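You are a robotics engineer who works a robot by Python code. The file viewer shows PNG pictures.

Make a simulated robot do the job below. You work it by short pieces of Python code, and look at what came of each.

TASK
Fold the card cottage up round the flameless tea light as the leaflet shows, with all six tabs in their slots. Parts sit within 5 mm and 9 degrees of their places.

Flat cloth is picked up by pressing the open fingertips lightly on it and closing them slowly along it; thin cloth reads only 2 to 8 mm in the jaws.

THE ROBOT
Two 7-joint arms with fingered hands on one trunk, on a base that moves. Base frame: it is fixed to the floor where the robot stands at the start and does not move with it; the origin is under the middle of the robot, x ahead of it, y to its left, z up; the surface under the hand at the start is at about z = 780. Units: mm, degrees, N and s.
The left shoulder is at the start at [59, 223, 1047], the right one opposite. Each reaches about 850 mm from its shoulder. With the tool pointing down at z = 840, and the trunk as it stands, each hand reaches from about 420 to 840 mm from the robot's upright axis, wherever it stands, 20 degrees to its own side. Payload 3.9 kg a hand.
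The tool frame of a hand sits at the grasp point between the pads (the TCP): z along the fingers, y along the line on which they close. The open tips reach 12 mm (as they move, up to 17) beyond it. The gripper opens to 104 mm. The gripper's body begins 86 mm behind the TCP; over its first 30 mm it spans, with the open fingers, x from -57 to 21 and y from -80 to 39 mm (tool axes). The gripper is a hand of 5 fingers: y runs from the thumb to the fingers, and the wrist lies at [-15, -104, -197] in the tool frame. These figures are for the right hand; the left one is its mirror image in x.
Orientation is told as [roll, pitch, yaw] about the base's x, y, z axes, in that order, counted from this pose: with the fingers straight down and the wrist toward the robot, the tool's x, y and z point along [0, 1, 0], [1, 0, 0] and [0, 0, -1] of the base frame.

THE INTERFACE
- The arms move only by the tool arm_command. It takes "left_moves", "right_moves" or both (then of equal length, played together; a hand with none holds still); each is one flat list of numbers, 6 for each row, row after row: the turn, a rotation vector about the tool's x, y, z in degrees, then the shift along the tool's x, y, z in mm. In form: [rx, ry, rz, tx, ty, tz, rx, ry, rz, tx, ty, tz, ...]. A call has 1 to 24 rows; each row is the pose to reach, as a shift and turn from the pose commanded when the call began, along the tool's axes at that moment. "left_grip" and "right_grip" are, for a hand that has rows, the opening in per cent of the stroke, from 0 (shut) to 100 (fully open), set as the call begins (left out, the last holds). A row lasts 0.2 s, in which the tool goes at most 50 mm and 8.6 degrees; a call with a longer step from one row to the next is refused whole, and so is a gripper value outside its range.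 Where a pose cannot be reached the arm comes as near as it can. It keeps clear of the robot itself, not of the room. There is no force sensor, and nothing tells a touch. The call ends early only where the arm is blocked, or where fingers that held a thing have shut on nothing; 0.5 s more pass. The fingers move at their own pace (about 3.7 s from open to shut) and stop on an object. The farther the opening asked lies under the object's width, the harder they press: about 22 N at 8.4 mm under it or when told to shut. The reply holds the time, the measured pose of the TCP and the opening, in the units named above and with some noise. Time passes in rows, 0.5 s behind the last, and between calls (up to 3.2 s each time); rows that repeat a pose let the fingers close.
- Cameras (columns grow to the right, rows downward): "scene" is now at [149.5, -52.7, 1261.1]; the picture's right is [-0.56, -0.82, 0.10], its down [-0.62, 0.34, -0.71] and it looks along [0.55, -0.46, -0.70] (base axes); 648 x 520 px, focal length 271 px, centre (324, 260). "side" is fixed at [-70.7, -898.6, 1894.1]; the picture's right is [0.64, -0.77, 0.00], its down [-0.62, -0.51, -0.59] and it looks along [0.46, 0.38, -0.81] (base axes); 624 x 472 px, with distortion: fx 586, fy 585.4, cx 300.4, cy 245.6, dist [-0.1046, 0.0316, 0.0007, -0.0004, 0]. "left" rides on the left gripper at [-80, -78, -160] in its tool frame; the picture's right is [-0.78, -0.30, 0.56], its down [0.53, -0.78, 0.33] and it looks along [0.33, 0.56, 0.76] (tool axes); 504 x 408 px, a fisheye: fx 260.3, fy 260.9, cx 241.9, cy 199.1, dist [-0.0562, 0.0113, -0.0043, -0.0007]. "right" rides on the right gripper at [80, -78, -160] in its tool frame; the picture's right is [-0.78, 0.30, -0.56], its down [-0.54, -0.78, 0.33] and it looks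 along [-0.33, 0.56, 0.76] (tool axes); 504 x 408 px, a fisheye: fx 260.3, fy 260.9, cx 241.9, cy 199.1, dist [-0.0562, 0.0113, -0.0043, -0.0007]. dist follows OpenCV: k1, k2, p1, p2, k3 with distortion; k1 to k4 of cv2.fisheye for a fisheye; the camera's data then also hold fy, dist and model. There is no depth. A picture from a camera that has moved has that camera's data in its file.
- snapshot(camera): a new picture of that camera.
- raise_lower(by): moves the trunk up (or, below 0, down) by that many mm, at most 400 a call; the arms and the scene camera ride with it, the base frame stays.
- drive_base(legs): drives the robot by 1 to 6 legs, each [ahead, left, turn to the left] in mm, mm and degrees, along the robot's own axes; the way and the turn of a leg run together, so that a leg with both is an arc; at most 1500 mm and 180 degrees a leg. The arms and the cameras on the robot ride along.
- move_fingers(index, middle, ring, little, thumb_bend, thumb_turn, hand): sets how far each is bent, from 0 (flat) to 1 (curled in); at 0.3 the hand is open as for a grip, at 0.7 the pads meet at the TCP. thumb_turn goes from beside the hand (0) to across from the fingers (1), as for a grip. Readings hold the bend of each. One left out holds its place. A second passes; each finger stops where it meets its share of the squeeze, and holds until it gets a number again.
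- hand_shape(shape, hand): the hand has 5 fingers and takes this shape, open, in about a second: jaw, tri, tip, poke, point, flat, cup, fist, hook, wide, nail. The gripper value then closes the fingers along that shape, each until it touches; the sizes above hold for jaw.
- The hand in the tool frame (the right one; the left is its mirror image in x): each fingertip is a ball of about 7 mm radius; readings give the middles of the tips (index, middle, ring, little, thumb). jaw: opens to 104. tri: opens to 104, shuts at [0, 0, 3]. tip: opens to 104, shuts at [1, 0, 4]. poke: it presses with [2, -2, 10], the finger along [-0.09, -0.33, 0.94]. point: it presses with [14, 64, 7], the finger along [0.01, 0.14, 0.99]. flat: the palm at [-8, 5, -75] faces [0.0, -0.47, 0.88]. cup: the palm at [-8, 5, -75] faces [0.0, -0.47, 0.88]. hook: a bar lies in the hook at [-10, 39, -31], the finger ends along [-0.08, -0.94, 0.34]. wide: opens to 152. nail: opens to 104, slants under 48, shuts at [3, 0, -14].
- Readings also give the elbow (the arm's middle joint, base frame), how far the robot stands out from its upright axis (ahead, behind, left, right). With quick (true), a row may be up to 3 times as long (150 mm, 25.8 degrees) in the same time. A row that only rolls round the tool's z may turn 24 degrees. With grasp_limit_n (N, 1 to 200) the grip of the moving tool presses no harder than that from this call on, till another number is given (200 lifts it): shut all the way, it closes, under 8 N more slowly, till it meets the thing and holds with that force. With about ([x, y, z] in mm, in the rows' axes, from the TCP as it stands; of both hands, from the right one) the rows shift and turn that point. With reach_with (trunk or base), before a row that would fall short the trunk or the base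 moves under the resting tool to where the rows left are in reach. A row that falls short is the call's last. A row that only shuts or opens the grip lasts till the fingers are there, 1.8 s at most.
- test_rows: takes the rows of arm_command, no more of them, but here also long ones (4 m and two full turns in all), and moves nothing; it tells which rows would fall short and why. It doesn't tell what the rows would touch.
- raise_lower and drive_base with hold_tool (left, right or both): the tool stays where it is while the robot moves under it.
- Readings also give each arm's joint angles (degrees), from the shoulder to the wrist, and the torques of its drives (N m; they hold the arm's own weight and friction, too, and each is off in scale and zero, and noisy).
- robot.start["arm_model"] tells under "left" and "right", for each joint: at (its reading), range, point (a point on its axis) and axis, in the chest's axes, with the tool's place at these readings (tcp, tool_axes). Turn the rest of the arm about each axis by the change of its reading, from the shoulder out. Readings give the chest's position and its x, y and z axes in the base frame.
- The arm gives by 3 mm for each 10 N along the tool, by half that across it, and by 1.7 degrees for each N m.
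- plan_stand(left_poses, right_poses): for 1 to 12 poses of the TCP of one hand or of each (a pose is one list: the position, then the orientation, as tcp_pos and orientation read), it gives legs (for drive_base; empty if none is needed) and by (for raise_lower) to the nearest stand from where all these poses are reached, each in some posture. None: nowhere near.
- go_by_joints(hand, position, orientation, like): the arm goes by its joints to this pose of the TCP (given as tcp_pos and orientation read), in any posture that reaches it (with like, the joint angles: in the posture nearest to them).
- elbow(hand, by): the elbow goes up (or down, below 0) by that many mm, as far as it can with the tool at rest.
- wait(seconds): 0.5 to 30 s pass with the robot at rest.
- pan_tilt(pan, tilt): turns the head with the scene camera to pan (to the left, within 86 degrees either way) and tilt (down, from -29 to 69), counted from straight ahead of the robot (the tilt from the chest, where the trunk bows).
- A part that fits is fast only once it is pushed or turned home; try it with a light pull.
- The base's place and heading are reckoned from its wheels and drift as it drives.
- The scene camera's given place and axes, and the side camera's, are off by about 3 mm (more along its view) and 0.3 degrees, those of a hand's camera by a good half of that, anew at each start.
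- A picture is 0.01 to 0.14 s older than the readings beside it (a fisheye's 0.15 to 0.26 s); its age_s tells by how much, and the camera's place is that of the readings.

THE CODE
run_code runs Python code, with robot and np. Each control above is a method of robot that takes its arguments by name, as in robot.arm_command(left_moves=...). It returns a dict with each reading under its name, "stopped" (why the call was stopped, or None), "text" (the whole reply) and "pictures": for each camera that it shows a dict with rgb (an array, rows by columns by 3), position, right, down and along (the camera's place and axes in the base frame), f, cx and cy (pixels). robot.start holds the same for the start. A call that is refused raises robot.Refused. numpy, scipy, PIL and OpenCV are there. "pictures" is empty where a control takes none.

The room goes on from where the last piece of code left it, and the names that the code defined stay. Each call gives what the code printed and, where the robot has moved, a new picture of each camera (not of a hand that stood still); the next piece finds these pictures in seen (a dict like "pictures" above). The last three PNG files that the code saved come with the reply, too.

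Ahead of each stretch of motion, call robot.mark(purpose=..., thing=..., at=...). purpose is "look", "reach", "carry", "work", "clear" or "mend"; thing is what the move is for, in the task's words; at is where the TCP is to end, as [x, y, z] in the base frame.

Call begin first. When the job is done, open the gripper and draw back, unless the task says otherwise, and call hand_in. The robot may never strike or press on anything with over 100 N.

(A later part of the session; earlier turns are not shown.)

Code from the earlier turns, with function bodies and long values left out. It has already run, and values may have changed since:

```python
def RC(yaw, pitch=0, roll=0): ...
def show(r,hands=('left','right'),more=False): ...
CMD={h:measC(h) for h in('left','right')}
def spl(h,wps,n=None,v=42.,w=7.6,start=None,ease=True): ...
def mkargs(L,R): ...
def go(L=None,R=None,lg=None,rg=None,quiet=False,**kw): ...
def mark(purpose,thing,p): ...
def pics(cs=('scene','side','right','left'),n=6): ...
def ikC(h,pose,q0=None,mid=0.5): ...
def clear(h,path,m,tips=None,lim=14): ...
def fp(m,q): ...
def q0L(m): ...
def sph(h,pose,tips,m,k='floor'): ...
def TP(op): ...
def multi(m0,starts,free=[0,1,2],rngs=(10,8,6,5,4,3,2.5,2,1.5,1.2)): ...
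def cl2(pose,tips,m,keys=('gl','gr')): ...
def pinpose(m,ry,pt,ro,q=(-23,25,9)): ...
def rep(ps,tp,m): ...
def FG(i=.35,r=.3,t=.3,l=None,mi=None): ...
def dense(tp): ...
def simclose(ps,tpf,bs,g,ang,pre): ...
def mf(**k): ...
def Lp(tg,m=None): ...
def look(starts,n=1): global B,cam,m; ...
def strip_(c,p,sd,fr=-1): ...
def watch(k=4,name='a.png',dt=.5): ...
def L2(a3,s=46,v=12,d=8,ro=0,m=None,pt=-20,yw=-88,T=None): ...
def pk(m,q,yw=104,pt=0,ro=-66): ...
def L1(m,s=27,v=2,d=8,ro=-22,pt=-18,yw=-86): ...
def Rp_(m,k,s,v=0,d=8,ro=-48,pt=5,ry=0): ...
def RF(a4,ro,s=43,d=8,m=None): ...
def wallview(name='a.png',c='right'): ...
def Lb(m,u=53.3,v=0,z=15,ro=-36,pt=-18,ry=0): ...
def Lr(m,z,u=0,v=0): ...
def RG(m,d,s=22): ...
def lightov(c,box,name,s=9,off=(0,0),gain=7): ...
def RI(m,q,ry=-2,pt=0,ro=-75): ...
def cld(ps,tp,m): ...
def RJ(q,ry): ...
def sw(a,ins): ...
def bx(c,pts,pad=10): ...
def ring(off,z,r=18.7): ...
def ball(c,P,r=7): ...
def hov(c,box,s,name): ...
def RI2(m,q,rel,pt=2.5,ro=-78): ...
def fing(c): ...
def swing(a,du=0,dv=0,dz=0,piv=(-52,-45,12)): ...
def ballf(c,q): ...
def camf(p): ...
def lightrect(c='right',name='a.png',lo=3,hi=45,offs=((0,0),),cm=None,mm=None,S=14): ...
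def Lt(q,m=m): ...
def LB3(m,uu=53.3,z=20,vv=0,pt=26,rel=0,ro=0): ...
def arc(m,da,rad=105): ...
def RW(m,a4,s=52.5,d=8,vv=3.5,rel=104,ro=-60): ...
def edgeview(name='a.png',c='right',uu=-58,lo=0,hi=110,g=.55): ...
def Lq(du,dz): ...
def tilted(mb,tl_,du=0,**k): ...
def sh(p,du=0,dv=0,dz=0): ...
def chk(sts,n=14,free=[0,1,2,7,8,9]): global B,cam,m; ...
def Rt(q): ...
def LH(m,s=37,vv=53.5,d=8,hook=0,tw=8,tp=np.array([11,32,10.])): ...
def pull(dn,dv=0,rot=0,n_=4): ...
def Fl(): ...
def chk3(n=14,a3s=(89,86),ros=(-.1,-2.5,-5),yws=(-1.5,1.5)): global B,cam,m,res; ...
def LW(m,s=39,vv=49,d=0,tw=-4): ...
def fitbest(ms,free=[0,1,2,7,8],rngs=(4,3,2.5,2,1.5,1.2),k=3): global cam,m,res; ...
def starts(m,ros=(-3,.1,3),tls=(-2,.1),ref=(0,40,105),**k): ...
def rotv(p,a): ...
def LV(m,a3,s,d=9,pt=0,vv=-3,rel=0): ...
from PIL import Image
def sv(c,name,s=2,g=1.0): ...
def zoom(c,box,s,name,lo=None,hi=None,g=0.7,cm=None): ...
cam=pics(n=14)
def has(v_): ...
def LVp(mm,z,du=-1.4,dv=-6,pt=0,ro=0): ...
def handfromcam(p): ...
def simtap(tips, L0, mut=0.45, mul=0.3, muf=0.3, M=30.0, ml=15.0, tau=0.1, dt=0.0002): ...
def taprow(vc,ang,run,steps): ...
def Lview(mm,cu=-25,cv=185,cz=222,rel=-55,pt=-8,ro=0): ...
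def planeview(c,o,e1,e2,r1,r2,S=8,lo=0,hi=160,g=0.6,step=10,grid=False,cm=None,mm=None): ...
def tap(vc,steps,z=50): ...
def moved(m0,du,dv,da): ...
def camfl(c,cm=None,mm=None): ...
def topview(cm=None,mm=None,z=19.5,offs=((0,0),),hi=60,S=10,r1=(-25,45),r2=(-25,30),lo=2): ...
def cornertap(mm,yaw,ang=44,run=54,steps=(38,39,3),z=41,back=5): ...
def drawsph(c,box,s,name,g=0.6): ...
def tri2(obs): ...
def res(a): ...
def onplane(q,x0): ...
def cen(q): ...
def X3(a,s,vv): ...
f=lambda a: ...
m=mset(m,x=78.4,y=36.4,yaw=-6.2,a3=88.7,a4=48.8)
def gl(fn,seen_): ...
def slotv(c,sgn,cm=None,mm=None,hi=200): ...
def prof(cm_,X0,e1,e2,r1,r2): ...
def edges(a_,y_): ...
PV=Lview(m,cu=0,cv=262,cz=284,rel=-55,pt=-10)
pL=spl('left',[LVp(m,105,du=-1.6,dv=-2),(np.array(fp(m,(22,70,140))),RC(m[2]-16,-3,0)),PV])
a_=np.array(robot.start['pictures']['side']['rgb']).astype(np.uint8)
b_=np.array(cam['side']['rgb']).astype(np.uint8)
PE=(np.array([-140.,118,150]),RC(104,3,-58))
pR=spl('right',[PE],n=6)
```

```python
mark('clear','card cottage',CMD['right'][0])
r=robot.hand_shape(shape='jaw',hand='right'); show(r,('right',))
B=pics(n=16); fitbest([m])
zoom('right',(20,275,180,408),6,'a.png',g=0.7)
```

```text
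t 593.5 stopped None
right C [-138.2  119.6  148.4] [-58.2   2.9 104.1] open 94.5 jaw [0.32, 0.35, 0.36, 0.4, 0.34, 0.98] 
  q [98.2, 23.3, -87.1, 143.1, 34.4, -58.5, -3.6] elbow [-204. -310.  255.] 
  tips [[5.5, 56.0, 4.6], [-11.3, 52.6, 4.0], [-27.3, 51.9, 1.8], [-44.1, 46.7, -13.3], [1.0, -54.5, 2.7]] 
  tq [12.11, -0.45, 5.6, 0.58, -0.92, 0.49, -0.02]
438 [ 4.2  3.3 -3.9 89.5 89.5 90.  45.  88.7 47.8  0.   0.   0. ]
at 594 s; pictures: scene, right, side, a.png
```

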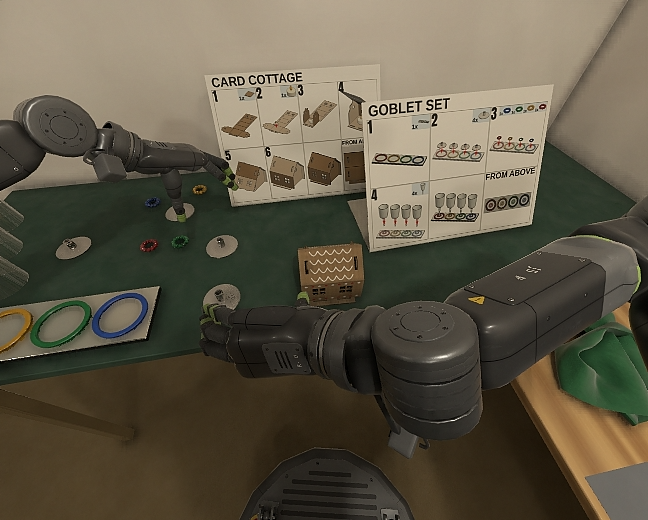

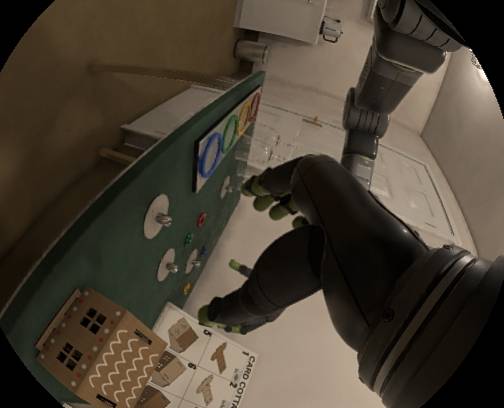

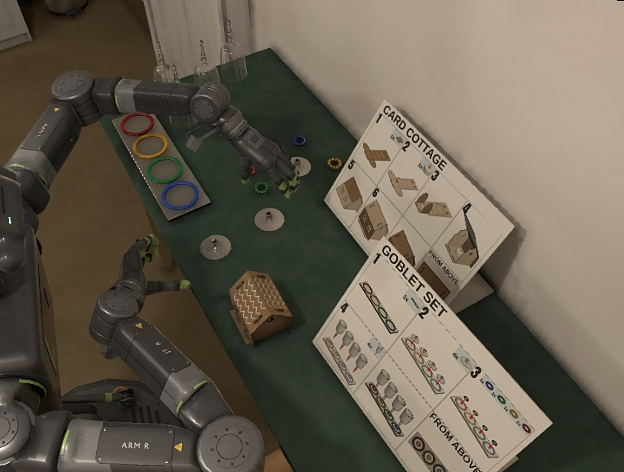

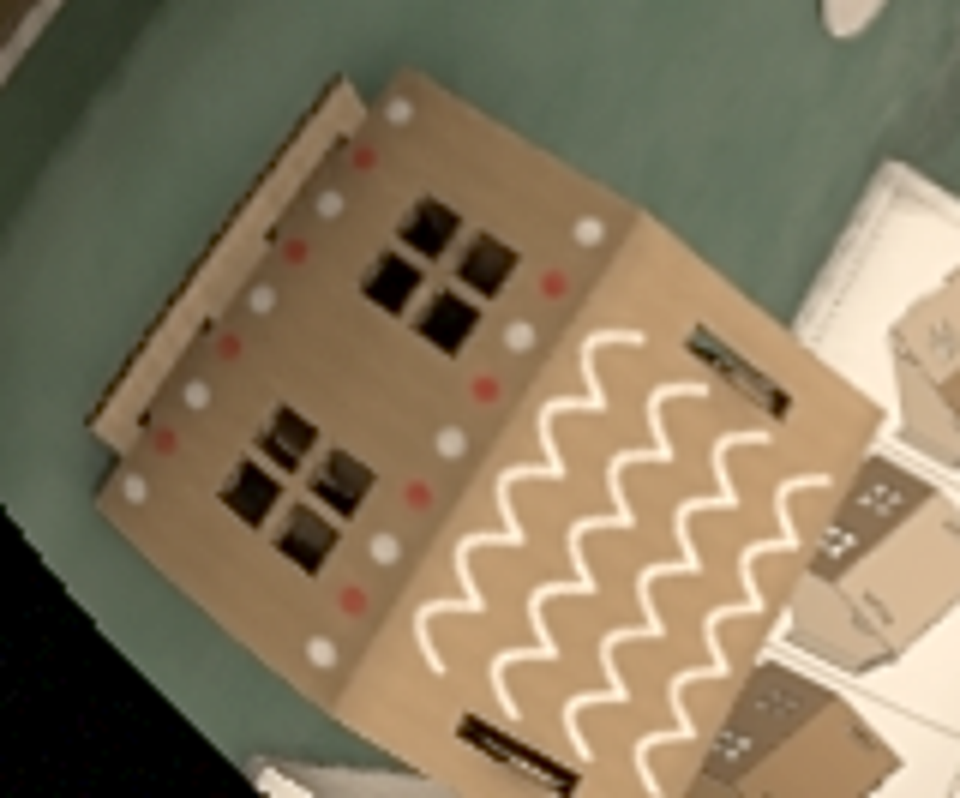

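Request:
hand_in()

```text
Handed in.
```

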